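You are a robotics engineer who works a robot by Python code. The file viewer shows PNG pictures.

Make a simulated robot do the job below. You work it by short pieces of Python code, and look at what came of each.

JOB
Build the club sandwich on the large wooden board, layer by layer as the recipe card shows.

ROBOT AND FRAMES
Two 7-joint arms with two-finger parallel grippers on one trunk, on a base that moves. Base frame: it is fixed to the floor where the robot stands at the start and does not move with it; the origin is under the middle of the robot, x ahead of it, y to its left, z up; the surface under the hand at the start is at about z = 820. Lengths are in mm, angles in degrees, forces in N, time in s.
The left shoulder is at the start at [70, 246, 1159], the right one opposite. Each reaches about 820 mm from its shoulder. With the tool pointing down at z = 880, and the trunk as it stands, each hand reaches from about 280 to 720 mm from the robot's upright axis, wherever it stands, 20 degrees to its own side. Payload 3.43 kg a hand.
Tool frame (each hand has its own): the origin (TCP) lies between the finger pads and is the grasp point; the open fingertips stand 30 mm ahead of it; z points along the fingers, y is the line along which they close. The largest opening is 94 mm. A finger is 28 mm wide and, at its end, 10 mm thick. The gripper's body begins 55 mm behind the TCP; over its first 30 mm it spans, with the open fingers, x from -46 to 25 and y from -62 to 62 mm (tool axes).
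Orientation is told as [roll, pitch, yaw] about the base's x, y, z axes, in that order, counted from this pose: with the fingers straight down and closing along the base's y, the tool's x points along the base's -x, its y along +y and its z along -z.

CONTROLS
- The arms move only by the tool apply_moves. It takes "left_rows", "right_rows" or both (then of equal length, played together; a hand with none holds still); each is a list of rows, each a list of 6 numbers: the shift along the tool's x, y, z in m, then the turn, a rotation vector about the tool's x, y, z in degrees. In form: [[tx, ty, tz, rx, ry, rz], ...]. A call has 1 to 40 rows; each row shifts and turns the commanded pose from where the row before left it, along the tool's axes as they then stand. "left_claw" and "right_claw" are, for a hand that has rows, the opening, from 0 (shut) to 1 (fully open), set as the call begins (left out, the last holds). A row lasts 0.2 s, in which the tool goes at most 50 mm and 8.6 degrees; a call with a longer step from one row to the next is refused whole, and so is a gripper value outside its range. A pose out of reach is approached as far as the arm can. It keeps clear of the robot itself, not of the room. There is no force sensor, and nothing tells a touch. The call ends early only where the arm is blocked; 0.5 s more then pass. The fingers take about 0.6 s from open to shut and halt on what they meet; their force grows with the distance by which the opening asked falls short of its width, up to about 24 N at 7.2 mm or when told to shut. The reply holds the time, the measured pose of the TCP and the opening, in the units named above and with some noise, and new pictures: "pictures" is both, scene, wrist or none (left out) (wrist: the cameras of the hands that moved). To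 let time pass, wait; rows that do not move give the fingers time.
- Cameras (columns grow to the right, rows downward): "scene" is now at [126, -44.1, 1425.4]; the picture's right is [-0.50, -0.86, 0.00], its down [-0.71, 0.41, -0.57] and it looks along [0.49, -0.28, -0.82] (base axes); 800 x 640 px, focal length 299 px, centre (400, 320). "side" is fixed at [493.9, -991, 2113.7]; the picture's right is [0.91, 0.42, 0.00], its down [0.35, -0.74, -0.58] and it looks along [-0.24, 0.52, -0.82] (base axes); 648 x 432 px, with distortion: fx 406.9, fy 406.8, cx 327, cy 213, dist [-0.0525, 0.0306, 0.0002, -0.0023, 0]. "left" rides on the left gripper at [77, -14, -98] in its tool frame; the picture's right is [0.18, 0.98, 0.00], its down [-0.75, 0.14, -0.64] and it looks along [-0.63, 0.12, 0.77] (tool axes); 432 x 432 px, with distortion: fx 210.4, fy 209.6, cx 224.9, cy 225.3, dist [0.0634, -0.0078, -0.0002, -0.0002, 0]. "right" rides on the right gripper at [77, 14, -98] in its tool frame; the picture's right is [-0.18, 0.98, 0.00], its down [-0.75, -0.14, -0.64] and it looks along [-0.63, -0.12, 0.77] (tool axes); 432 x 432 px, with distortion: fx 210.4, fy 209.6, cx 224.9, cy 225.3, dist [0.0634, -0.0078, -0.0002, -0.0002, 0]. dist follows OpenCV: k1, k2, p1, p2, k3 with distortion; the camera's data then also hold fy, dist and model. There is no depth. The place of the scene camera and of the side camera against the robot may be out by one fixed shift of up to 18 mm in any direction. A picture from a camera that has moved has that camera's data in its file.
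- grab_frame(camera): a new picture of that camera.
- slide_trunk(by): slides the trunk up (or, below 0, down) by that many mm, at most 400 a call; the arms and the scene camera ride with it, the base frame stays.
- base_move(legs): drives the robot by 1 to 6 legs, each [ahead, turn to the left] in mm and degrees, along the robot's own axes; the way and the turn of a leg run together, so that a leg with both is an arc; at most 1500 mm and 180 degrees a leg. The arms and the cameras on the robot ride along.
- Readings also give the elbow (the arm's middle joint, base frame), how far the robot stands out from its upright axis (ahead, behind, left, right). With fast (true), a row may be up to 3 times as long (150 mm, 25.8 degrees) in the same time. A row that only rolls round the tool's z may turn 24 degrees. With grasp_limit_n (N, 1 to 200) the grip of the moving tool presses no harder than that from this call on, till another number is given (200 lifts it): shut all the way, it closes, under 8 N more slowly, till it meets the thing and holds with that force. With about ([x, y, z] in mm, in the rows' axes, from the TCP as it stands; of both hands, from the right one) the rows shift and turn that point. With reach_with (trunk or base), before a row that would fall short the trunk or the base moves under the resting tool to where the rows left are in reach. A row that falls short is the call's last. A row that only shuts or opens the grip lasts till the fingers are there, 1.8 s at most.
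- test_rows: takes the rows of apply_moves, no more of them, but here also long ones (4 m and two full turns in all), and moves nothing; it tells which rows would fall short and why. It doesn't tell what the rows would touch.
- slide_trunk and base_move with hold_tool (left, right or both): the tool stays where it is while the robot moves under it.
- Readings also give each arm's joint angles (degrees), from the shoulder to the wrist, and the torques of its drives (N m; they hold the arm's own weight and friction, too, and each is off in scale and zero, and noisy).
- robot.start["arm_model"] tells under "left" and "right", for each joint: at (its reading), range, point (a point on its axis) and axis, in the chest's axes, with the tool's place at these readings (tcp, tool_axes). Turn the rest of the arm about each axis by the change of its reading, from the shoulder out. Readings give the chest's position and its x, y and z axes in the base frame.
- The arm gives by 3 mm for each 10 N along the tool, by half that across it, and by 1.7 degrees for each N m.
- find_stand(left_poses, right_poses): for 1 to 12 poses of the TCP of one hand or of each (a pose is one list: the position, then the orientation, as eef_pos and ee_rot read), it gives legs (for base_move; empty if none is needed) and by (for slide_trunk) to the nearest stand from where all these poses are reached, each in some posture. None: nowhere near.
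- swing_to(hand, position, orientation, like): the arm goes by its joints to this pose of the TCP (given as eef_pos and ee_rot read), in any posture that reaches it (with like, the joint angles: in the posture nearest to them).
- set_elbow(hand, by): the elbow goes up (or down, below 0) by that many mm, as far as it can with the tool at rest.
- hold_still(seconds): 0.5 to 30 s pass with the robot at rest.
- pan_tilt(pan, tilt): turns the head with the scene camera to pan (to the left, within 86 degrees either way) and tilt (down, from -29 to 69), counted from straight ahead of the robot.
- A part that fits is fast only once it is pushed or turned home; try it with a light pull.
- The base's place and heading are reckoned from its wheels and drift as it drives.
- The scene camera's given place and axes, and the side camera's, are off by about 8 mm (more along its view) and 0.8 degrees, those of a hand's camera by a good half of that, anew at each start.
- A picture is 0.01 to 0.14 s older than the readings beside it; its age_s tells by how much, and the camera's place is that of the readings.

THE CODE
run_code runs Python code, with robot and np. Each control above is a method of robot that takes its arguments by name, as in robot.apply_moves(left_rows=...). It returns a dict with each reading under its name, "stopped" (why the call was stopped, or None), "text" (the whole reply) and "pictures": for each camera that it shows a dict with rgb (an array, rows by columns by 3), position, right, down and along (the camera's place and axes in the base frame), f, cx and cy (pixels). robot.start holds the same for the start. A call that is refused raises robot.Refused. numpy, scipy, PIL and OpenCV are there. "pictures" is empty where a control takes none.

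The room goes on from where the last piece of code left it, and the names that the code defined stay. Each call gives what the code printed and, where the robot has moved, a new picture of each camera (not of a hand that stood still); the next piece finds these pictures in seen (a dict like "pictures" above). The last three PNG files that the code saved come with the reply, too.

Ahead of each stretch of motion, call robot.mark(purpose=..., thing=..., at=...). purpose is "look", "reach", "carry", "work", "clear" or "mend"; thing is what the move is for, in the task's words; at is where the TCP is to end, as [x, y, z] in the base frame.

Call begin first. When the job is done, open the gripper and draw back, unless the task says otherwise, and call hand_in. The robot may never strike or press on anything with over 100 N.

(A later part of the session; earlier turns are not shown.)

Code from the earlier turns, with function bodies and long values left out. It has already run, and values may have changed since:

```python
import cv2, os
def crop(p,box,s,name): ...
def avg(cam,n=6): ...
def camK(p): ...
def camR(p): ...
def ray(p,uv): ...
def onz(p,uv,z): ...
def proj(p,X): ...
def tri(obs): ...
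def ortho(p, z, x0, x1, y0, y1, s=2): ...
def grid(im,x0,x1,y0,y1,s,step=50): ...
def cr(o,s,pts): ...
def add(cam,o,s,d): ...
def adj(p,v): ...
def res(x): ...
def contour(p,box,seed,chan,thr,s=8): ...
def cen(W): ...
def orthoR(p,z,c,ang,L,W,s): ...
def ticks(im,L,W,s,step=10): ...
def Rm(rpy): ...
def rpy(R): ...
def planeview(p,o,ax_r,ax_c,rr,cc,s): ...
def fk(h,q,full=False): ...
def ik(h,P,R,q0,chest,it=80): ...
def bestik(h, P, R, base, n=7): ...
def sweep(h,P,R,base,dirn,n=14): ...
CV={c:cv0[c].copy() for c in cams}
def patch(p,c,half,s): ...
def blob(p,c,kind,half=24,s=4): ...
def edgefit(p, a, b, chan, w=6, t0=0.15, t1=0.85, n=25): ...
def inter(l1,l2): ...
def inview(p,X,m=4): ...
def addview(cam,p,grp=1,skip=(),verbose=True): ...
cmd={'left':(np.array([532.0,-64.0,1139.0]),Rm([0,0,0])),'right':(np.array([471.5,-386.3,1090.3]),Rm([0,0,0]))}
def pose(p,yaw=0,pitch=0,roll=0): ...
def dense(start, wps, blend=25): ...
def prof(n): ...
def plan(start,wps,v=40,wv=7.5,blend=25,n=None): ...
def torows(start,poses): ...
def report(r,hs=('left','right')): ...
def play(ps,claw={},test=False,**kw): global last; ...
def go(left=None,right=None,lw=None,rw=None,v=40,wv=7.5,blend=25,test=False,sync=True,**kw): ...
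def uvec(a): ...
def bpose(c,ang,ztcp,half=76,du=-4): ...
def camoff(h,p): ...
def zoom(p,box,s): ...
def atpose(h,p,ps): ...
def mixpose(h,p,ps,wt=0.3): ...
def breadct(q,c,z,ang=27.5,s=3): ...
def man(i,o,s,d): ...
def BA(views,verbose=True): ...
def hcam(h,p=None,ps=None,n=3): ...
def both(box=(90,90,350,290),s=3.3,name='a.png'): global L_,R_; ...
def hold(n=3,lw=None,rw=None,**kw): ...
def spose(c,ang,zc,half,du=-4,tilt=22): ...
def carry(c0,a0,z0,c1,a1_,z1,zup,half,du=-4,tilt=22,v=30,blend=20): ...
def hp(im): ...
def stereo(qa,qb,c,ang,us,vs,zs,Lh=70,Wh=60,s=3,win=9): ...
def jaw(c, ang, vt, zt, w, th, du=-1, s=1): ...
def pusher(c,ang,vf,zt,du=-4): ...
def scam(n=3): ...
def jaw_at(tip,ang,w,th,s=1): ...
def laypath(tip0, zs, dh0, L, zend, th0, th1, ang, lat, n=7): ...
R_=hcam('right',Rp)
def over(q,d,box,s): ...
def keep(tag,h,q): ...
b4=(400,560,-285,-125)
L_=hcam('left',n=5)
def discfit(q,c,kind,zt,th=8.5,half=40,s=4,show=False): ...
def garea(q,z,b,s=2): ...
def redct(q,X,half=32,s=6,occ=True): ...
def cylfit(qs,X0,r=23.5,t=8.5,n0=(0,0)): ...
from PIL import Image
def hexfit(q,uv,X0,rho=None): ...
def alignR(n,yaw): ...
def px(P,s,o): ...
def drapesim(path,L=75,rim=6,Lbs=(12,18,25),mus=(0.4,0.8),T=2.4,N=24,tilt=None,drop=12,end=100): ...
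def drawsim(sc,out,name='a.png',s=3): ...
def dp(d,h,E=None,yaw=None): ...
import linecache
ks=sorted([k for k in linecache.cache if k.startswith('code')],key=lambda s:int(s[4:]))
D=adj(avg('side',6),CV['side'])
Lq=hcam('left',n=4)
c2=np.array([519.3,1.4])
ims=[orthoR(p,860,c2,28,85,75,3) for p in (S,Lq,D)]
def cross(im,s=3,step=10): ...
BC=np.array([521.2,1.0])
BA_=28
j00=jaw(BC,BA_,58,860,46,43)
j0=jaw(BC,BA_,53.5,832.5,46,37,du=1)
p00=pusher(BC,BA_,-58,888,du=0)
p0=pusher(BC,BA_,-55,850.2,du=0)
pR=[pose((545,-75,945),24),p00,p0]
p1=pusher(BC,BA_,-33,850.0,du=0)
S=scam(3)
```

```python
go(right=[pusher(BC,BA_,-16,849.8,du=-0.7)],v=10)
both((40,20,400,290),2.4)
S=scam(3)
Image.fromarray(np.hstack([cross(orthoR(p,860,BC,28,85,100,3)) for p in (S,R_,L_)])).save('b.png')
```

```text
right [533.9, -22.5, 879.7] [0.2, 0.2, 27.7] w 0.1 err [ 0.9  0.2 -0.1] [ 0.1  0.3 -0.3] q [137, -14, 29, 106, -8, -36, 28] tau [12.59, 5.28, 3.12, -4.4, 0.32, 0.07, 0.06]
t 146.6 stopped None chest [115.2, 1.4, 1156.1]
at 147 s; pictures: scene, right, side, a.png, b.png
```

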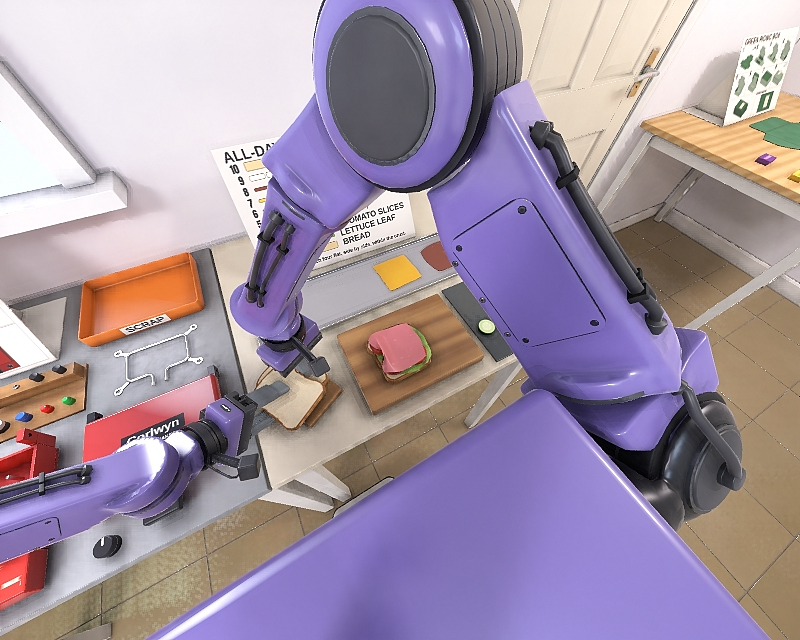

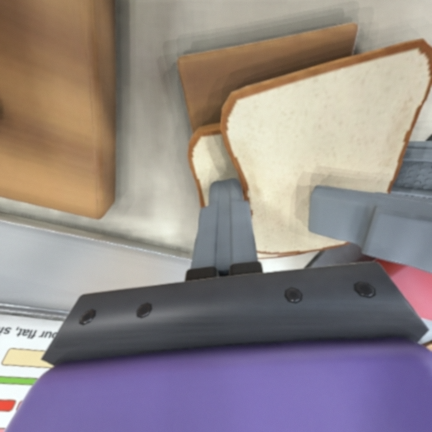

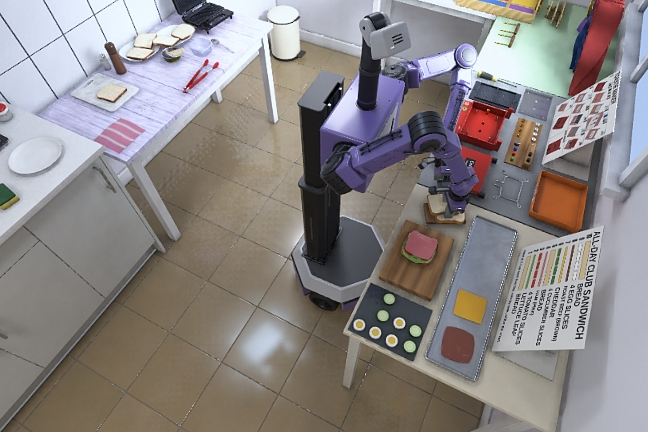

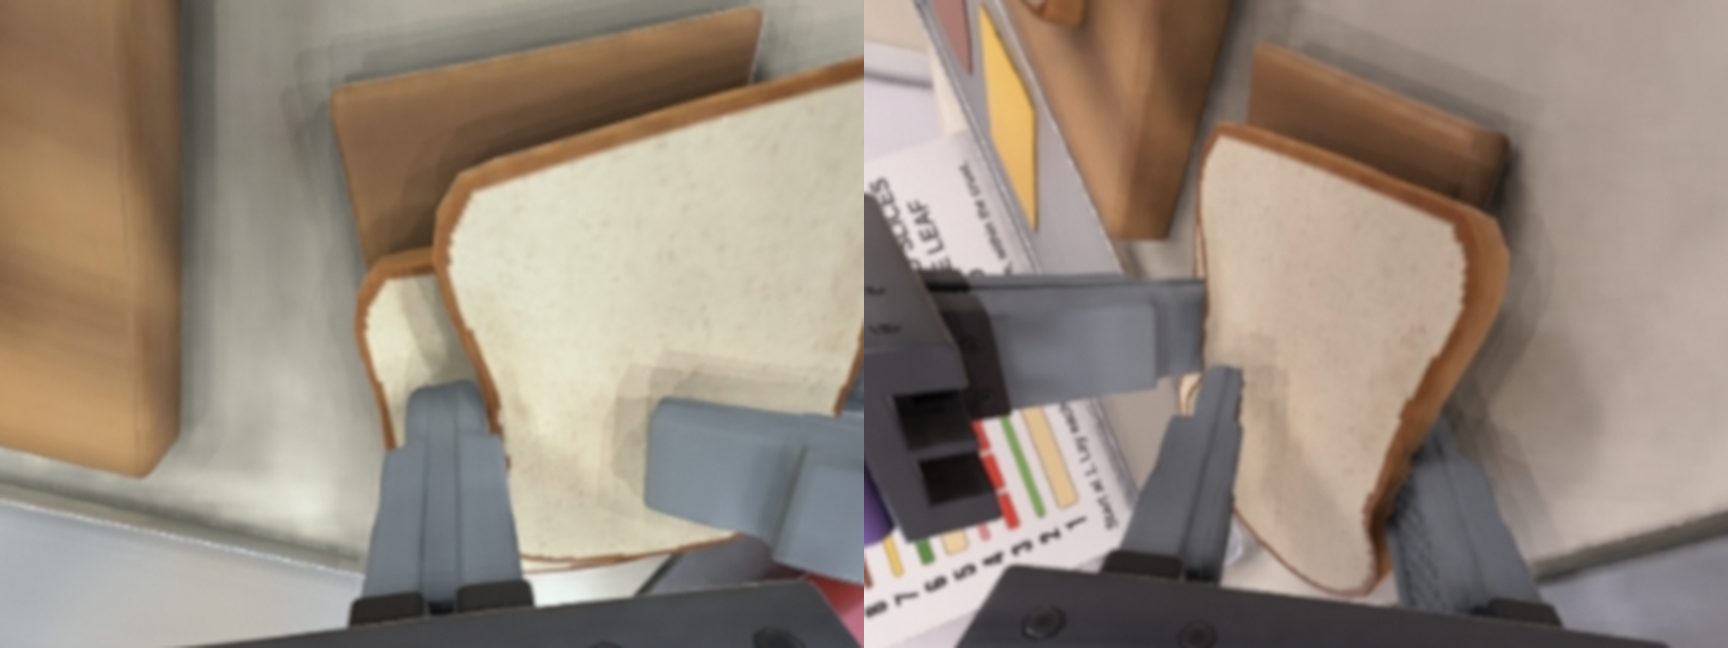

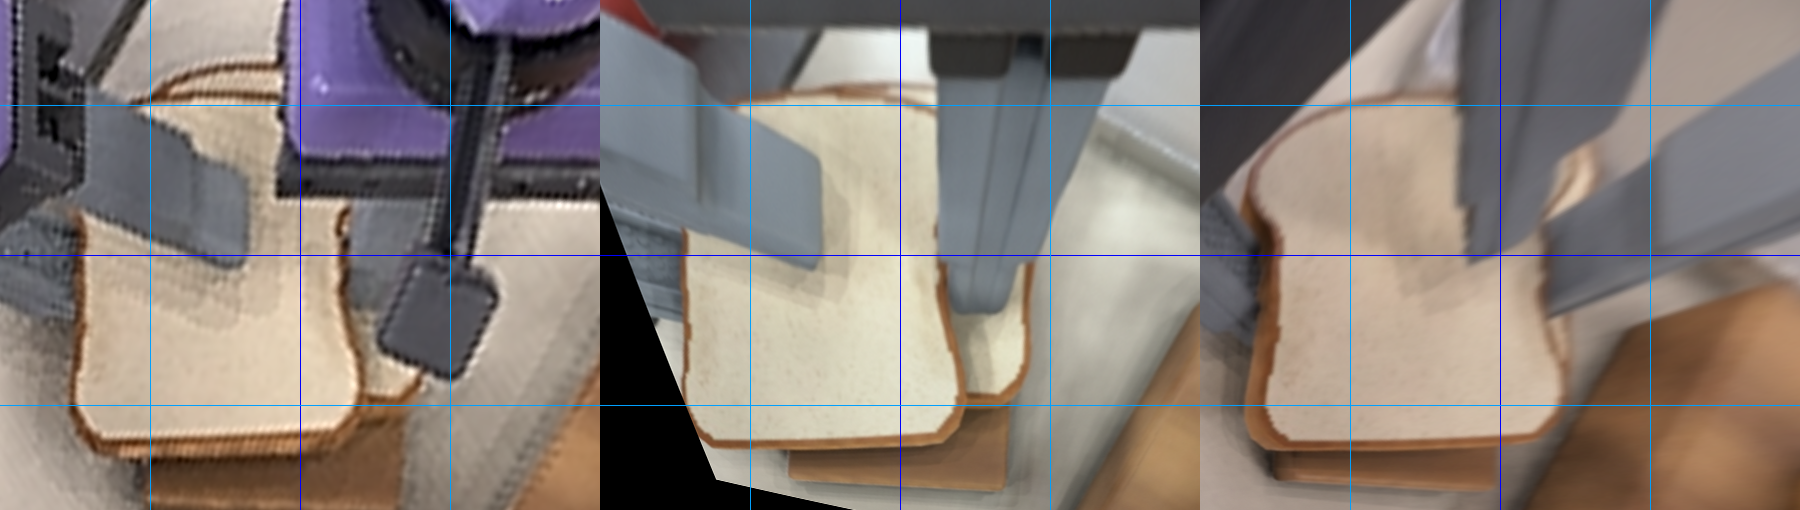

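```python
j1=jaw(BC,BA_,51,852.5,10,32,du=-3.5)
robot.mark(purpose='reach',thing='bread',at=j1[0].round().tolist())
pR=plan(cmd['right'],[pusher(BC,BA_,-26,890,du=0),pose((540,-130,955),8),pose((475,-380,940),-38),pose((446.4,-418,915),-45),pose((446.4,-418,888),-45)],v=46,wv=8,blend=28)
pL=plan(cmd['left'],[j1],n=3)
assert 'every row' in play({'left':pL,'right':pR},test=True)
play({'left':pL,'right':pR},{'right':48})
L_=hcam('left'); crop(L_,(100,40,340,290),4,'a.png')
S=scam(3); Image.fromarray(np.hstack([cross(orthoR(p,860,BC,28,85,100,3)) for p in (S,L_)])).save('b.png')
```

```text
13 rows: every row is in reach
left [485.1, 64.3, 873.1] [-58.0, -0.2, 28.2] w 46.2 err [ 1.6 -0.2  0.5] [ 0.1 -0.2  0.2] q [97, 59, 43, 136, -22, 22, -7] tau [6.99, -0.88, 7.96, 3.54, -0.32, -0.12, 0.08]
right [445.8, -416.9, 887.9] [-0.1, -0.1, -45.4] w 48.4 err [-0.6  1.1 -0.1] [-0.1  0.  -0.4] q [154, 20, -28, 129, -7, -22, 29] tau [8.37, -6.95, 1.59, -3.57, 0.12, -0.04, 0.11]
t 149.7 stopped None chest [115.1, 1.5, 1156.4]
at 150 s; pictures: scene, right, left, side, a.png, b.png
```

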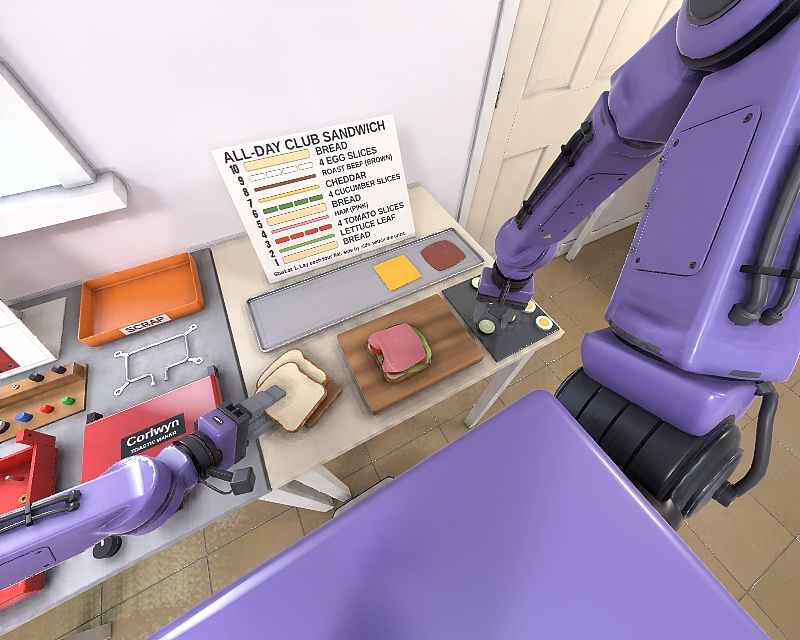

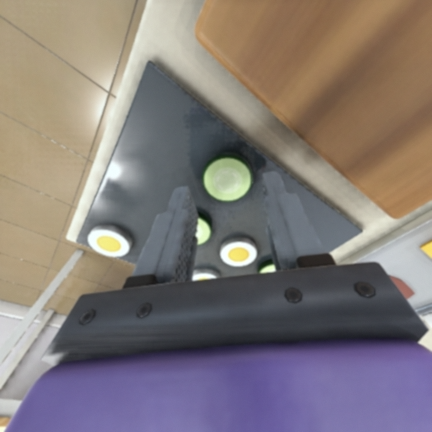

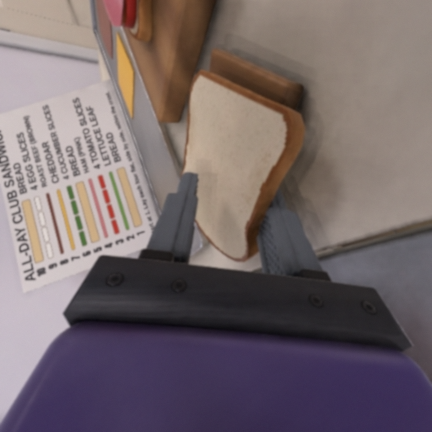

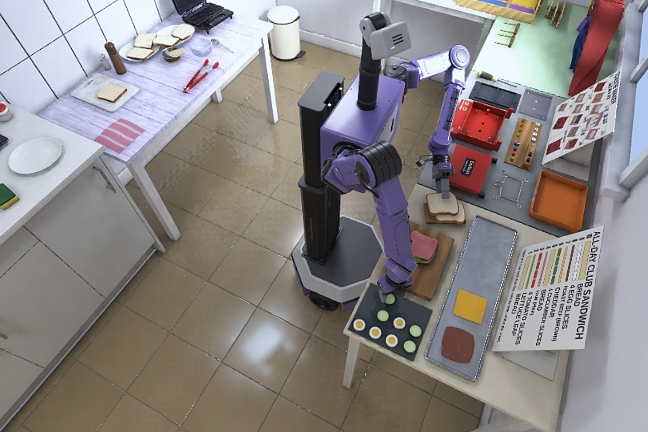

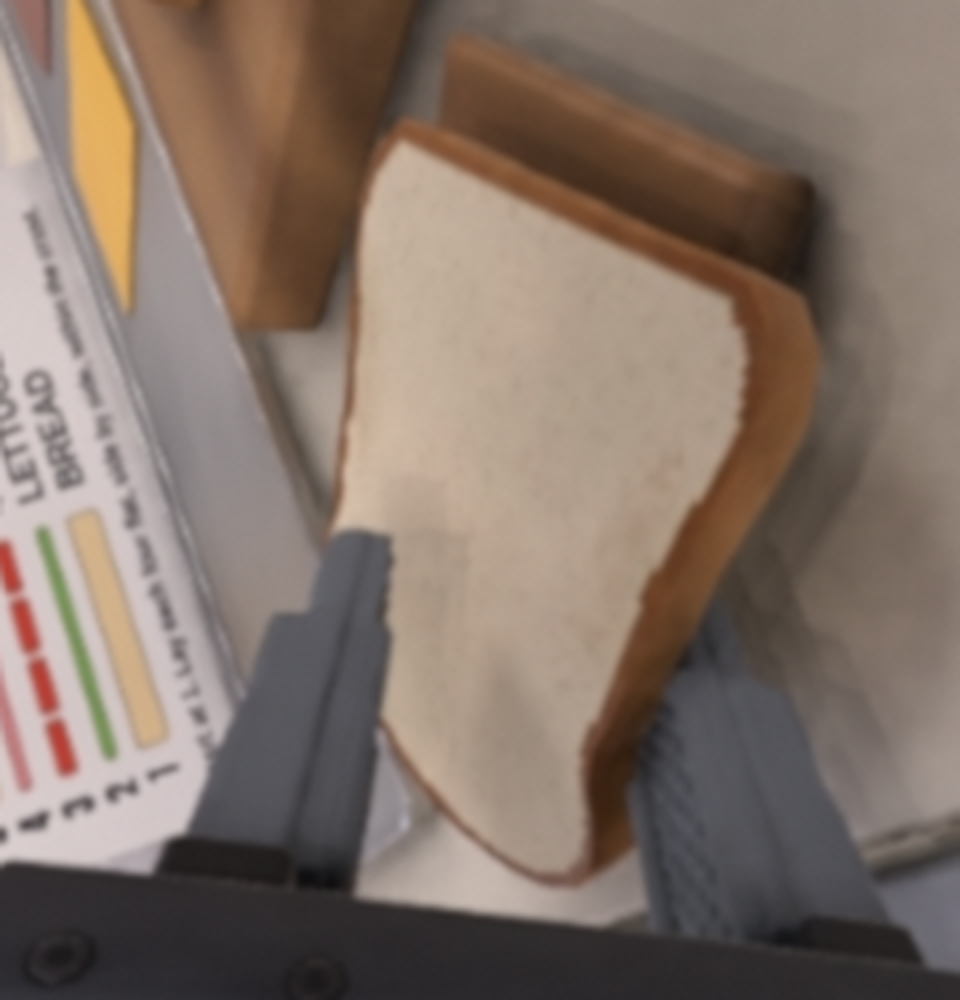

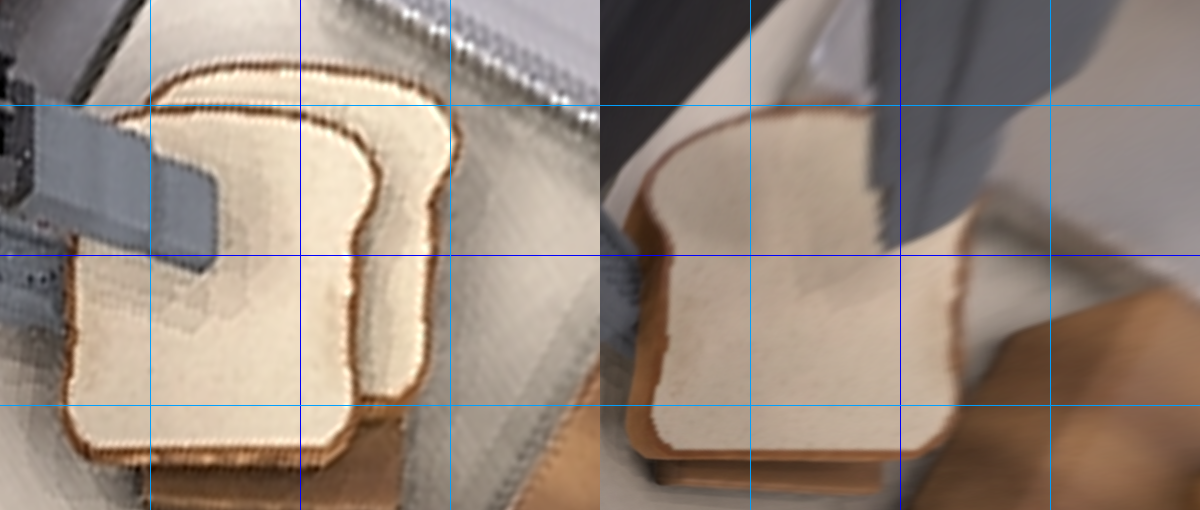

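```python
r=play({'left':[cmd['left']]},{'left':10},grasp_limit_n=5)
L_=hcam('left',n=2); crop(L_,(100,40,340,290),4,'a.png')
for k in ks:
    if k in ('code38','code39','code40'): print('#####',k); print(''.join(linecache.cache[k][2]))
```

```text
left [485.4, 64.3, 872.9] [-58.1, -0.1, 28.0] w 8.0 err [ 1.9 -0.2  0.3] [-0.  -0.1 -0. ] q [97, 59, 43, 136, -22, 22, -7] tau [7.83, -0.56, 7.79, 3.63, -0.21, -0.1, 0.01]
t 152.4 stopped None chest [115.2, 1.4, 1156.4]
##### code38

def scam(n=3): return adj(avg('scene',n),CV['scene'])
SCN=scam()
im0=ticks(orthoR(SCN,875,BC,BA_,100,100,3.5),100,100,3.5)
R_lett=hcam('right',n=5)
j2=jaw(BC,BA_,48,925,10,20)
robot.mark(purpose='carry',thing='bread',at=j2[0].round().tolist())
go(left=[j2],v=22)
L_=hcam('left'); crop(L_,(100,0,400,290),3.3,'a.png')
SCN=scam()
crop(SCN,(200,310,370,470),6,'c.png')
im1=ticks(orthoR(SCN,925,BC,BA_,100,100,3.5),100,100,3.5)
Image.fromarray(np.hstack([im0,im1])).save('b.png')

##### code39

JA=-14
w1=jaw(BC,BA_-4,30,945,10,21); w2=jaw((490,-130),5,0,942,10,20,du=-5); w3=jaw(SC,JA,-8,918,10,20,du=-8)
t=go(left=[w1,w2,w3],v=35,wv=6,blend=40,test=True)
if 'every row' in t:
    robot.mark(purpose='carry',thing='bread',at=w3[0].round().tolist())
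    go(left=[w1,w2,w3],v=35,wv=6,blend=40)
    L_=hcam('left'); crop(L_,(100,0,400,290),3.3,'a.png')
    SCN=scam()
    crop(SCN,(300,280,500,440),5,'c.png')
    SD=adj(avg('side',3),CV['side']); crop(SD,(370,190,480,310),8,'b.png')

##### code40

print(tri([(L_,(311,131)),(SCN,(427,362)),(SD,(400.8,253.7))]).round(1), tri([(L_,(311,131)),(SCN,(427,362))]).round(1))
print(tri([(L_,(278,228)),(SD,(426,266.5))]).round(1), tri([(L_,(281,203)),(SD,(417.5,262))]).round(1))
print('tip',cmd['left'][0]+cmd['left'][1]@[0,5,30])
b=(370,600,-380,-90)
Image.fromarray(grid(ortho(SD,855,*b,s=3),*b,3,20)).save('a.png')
at 152 s; pictures: scene, left, side, a.png
```

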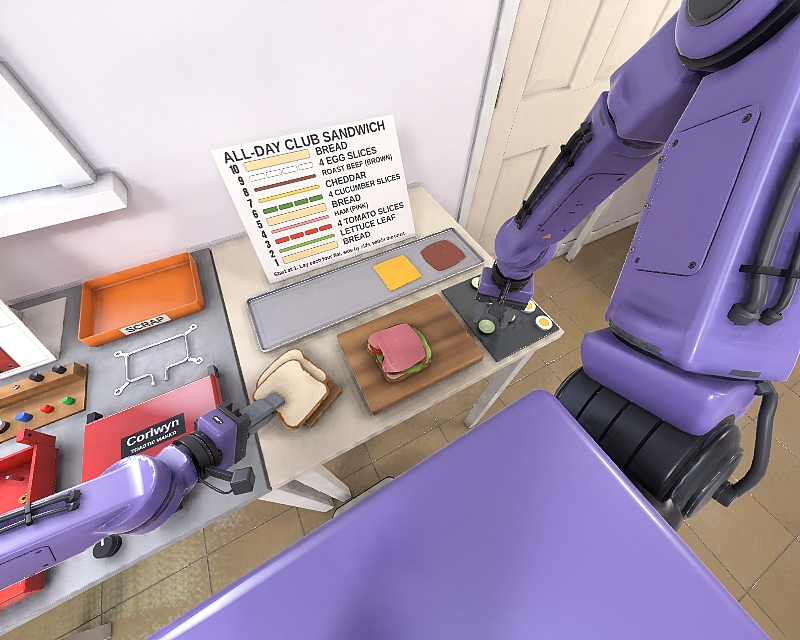

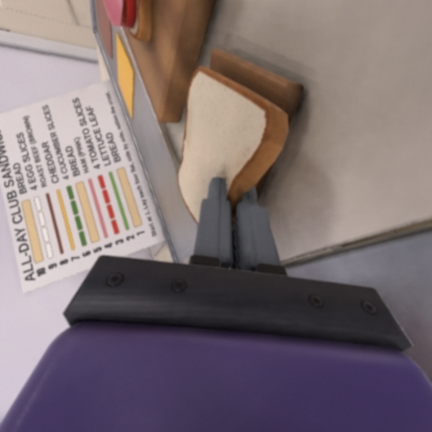

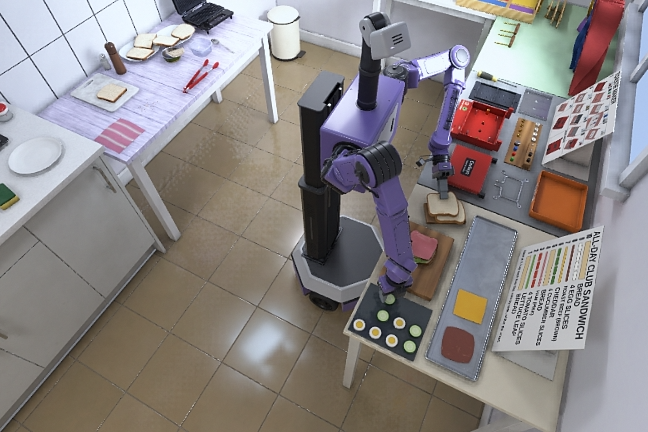

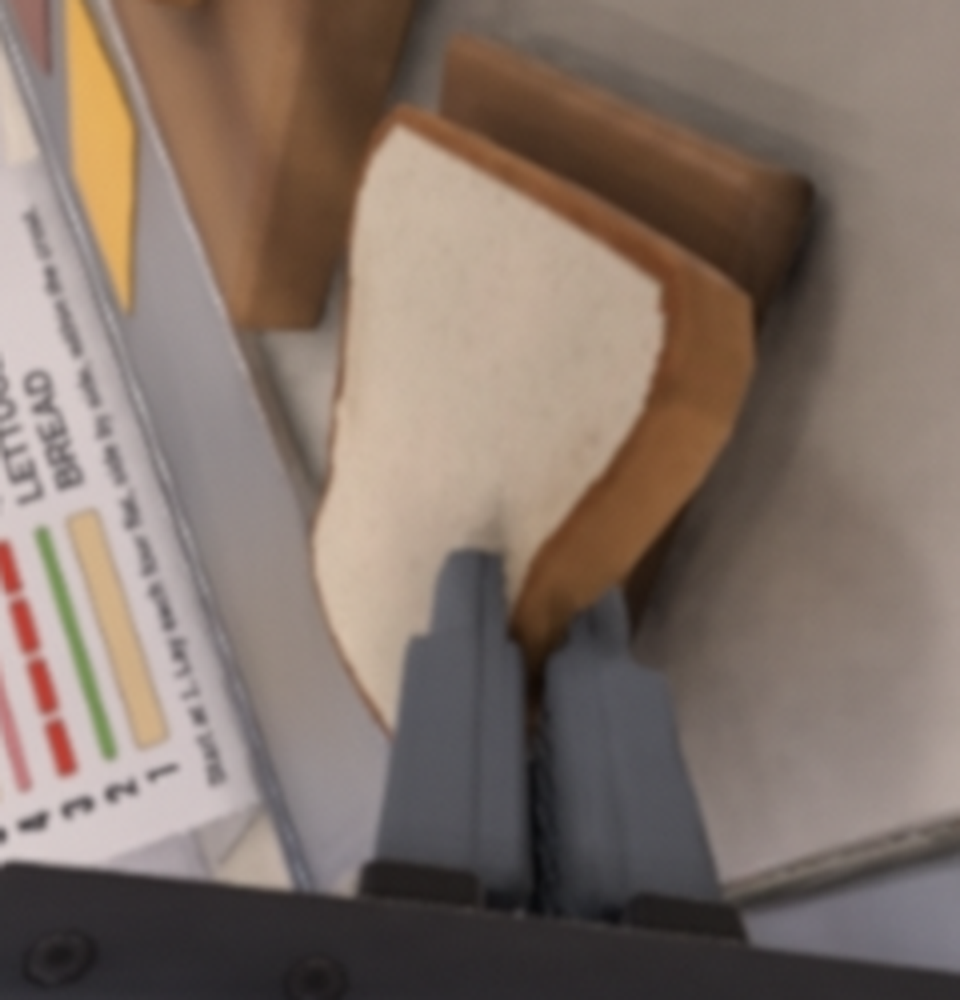

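```python
JA=-1.5; SC=np.array([481,-202.5]); u,v=uvec(JA)
w1=jaw(BC,BA_,36,915,10,24,du=-3.5); w2=jaw(BC,BA_-8,0,965,10,21,du=-8); w3=jaw((487,-160),3,0,965,10,20,du=0); w4=jaw(SC,JA,-24,955,10,20,du=4)
robot.mark(purpose='carry',thing='bread',at=jaw(SC,JA,28,893,10,24,du=4)[0].round().tolist())
assert 'every row' in go(left=[w1,w2,w3,w4],v=30,wv=6,blend=35,test=True)
go(left=[w1,w2,w3,w4],v=30,wv=6,blend=35)
L_=hcam('left'); crop(L_,(100,0,400,290),3.3,'a.png')
S=scam(); crop(S,(340,280,460,400),7,'c.png')
D=adj(avg('side',4),CV['side']); crop(D,(385,205,455,275),12,'b.png')
```

```text
13 rows: every row is in reach
left [484.3, -201.7, 970.0] [-70.0, 0.0, -1.5] w 9.6 err [-0.8 -1.6  0. ] [-0. -0. -0.] q [92, 14, 69, 106, -13, 1, 8] tau [10.84, -0.46, 11.66, 0.57, -0.07, 0.3, 0.03]
t 155.5 stopped None chest [115.3, 1.0, 1156.4]
at 156 s; pictures: scene, left, side, a.png, c.png, b.png
```

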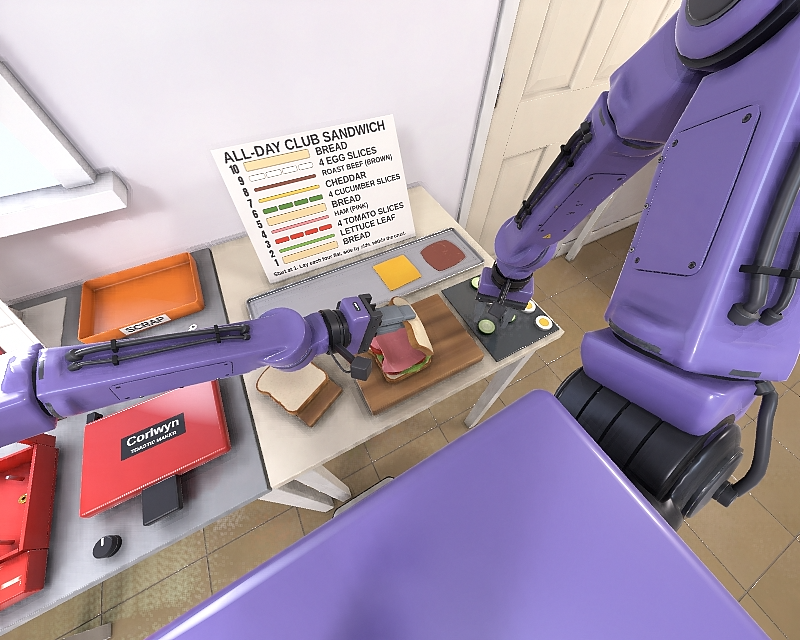

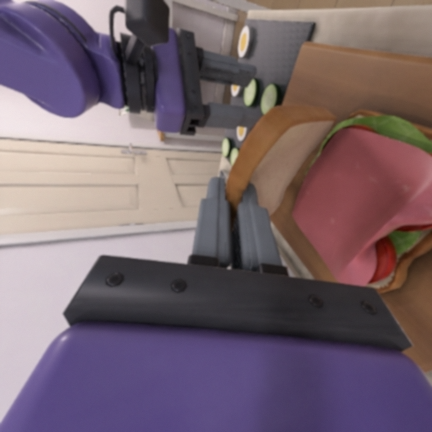

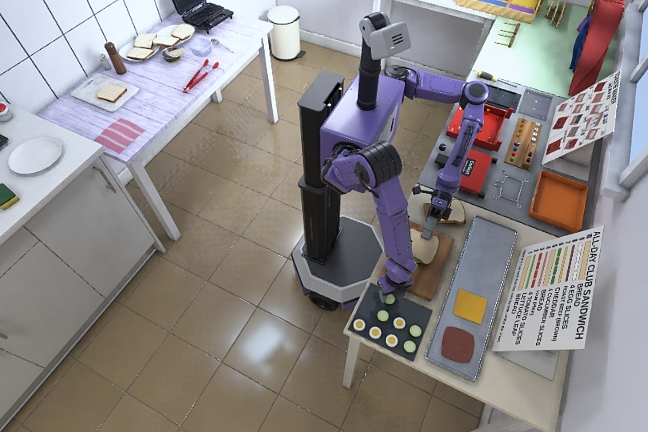

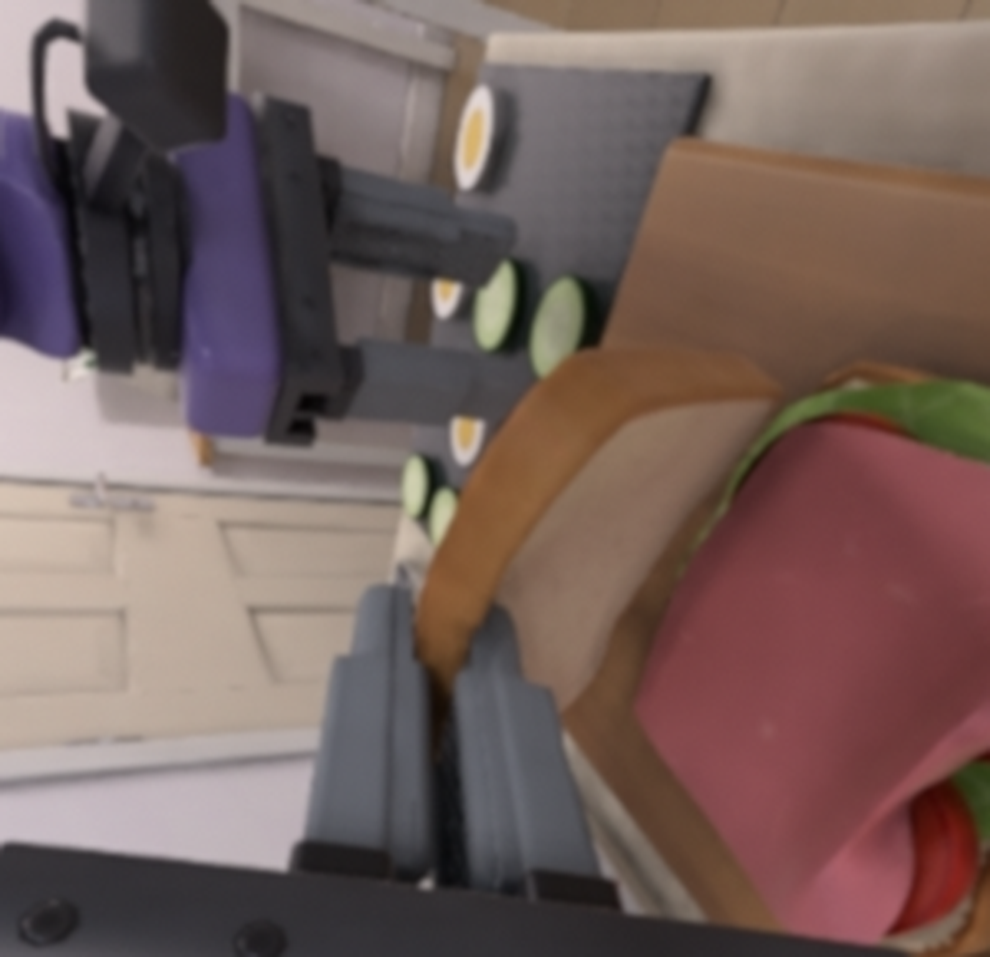

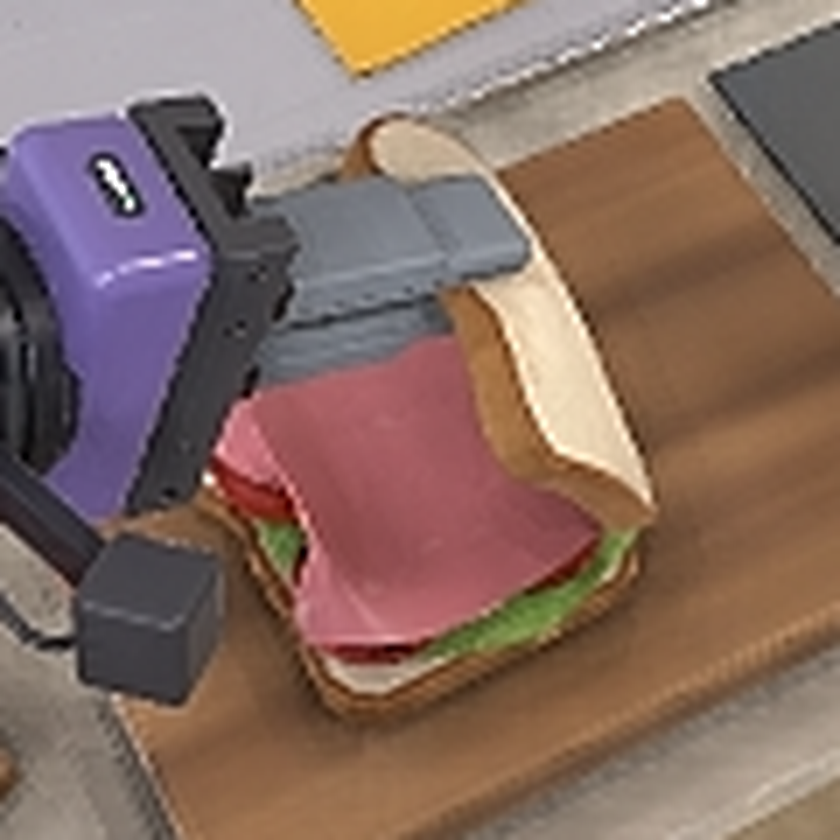

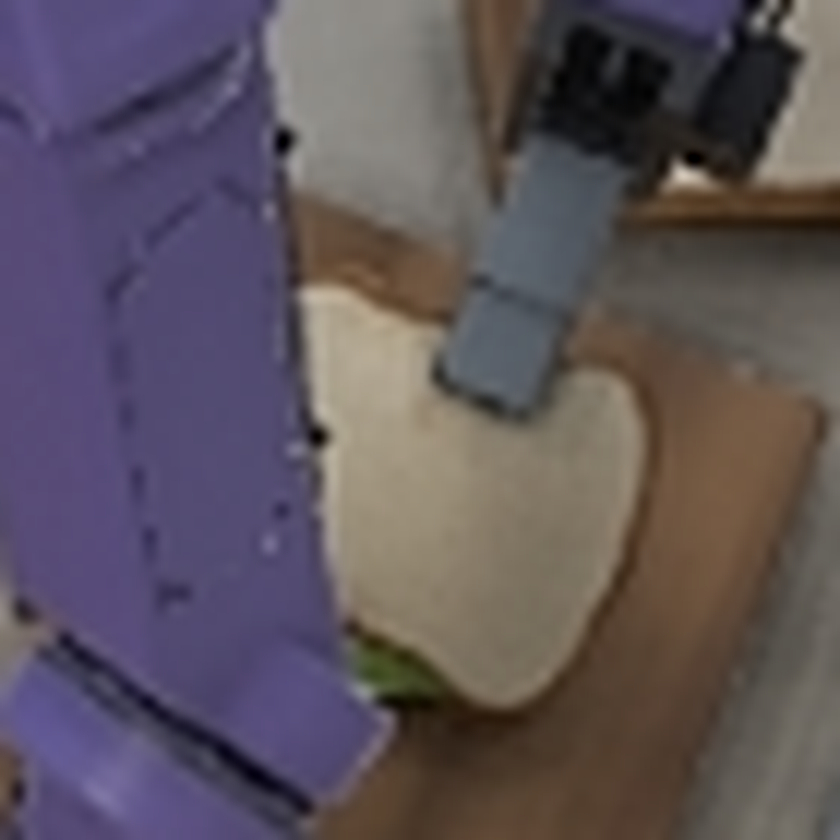

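```python
oL=[100,0]; oS=[340,280]; oD=[385,205]
def T(**k):
    cams={'L':(L_,3.3,oL),'S':(S,7,oS),'D':(D,12,oD)}
    obs=[(cams[n][0],px([p],cams[n][1],cams[n][2])[0]) for n,p in k.items()]; X=tri(obs)
    return X.round(1),[np.round(np.linalg.norm(proj(c,X)-uv),1) for c,uv in obs]
print('near low bottom',T(L=(765,398),S=(612,532)))
print('near low top',T(L=(735,353),S=(652,512)))
print('far lobe',T(L=(572,706),D=(512,712)))
print('ham corner',T(L=(808,422),S=(600,533)))
print('tip',cmd['left'][0]+cmd['left'][1]@[0,5,30])
Image.fromarray(L_['rgb']).crop((300,100,432,310)).resize((660,1050),Image.LANCZOS).save('a.png')
im=planeview(D,np.array([0,-255,0.]),np.array([0,0,1.]),np.array([-1.,0,0]),(860,980),(-560,-410),5); Image.fromarray(im).save('b.png')
```

```text
near low bottom (array([ 429.9, -237.9,  886.7]), [np.float64(2.3), np.float64(0.7)])
near low top (array([ 425.6, -248. ,  891.8]), [np.float64(1.4), np.float64(0.4)])
far lobe (array([ 528.6, -266.1,  880.5]), [np.float64(4.4), np.float64(1.5)])
ham corner (array([ 435.6, -239.6,  870.8]), [np.float64(1.2), np.float64(0.3)])
tip [ 484.37038254 -226.59648359  955.        ]
at 156 s; pictures: a.png, b.png
```

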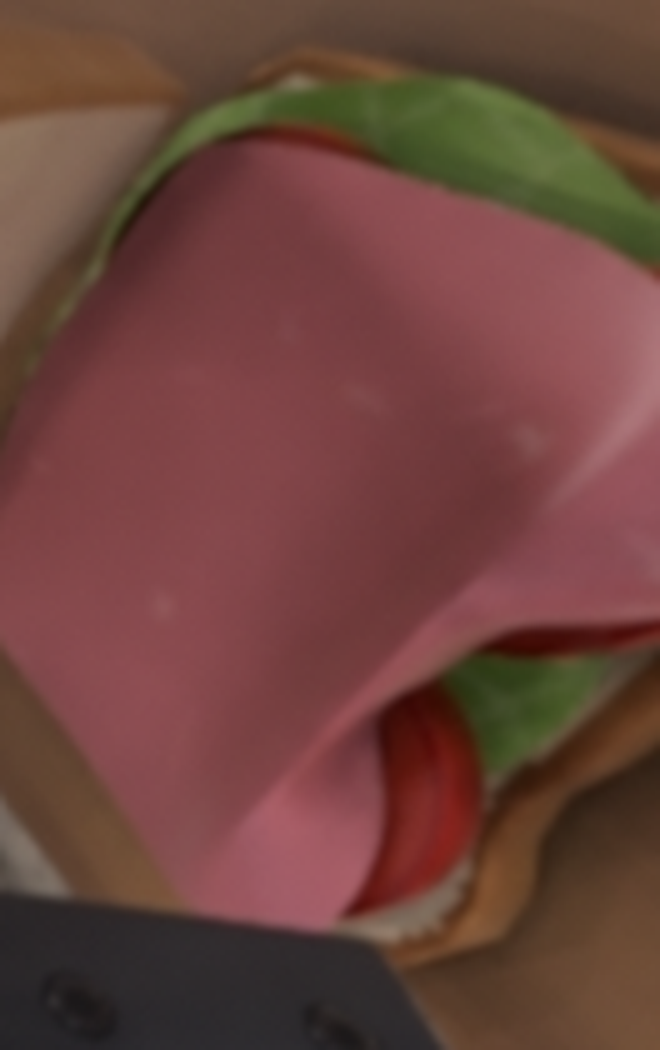

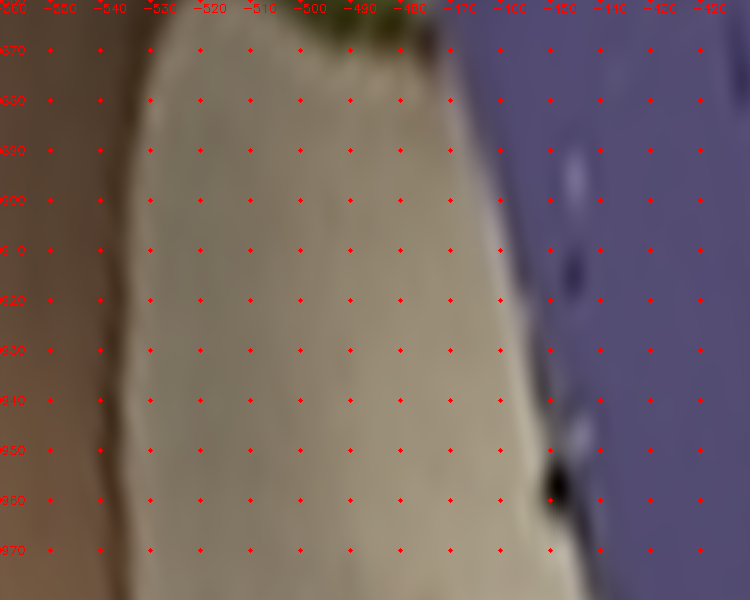

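```python
print('near-left',T(S=(540,440),D=(325,287)))
print('far-left lobe',T(S=(380,150),D=(600,370)))
d=ray(L_,(384,236))[0]; print('ridge',(L_['position']+d*(-166-L_['position'][1])/d[1]).round(1),(L_['position']+d*(-163-L_['position'][1])/d[1]).round(1))
d=ray(S,px([(303,520)],7,oS)[0])[0]; print('ridge S',[(S['position']+d*(z-S['position'][2])/d[2]).round(1) for z in (880,885,890)])
A=grid(ortho(S,965,420,560,-280,-170,5),420,560,-280,-170,5,20);B=grid(ortho(D,965,420,560,-280,-170,5),420,560,-280,-170,5,20)
Image.fromarray(np.hstack([A,B])).save('a.png')
```

```text
near-left (array([ 433.2, -208.9,  957.5]), [np.float64(1.4), np.float64(0.7)])
far-left lobe (array([ 514.3, -213.2,  975.8]), [np.float64(0.8), np.float64(0.5)])
ridge [ 478.4 -166.   879.5] [ 474.6 -163.   887.1]
ridge S [array([ 477.2, -166.5,  880. ]), array([ 474.8, -165.3,  885. ]), array([ 472.4, -164.2,  890. ])]
at 156 s; pictures: a.png
```

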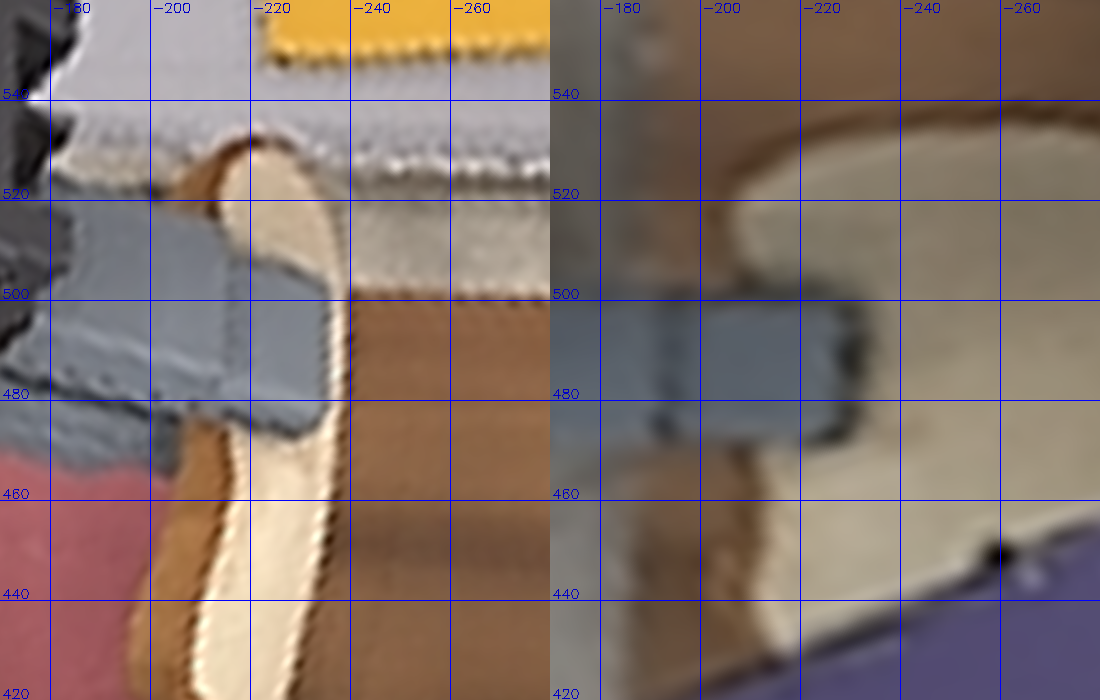

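```python
u,v=uvec(JA)
tip0=np.r_[SC,945.5]+4.5*u-29.5*v
lp=laypath(tip0,876,16.5,76,894,20,24,JA,JA,n=9)
print([(p+R@[0,5,30]).round().tolist() for p,R in lp])
first=[jaw_at(tip0+[0,0,5]+1.5*v,JA,10,20),jaw_at(tip0,JA,10,20)]
ps=first+laypath(tip0,876,16.5,73,912,20,22,JA,JA,n=6)
assert 'every row' in play({'left':ps+lp[-1:]},test=True)
play({'left':ps})
L_=hcam('left'); crop(L_,(100,0,400,290),3.3,'a.png')
S=scam(); crop(S,(340,280,460,400),7,'c.png')
D=adj(avg('side',4),CV['side'])
Image.fromarray(np.hstack([grid(ortho(p,895,*b4,4),*b4,4,20) for p in (S,D)])).save('b.png')
```

```text
[[485.0, -227.0, 942.0], [485.0, -219.0, 939.0], [485.0, -209.0, 935.0], [486.0, -201.0, 929.0], [486.0, -193.0, 923.0], [486.0, -186.0, 915.0], [486.0, -180.0, 906.0], [486.0, -176.0, 898.0], [486.0, -175.0, 894.0]]
9 rows: every row is in reach
left [487.7, -159.9, 928.7] [-68.1, -0.1, -1.3] w 9.6 err [ 1.1 -0.7  0.8] [-0.1 -0.1  0.2] q [87, 21, 67, 108, -16, -1, 5] tau [10.63, -0.24, 11.23, 1.34, 0.02, 0.24, 0.03]
t 157.9 stopped None chest [115.2, 1.2, 1156.4]
at 158 s; pictures: scene, left, side, a.png, c.png, b.png
```

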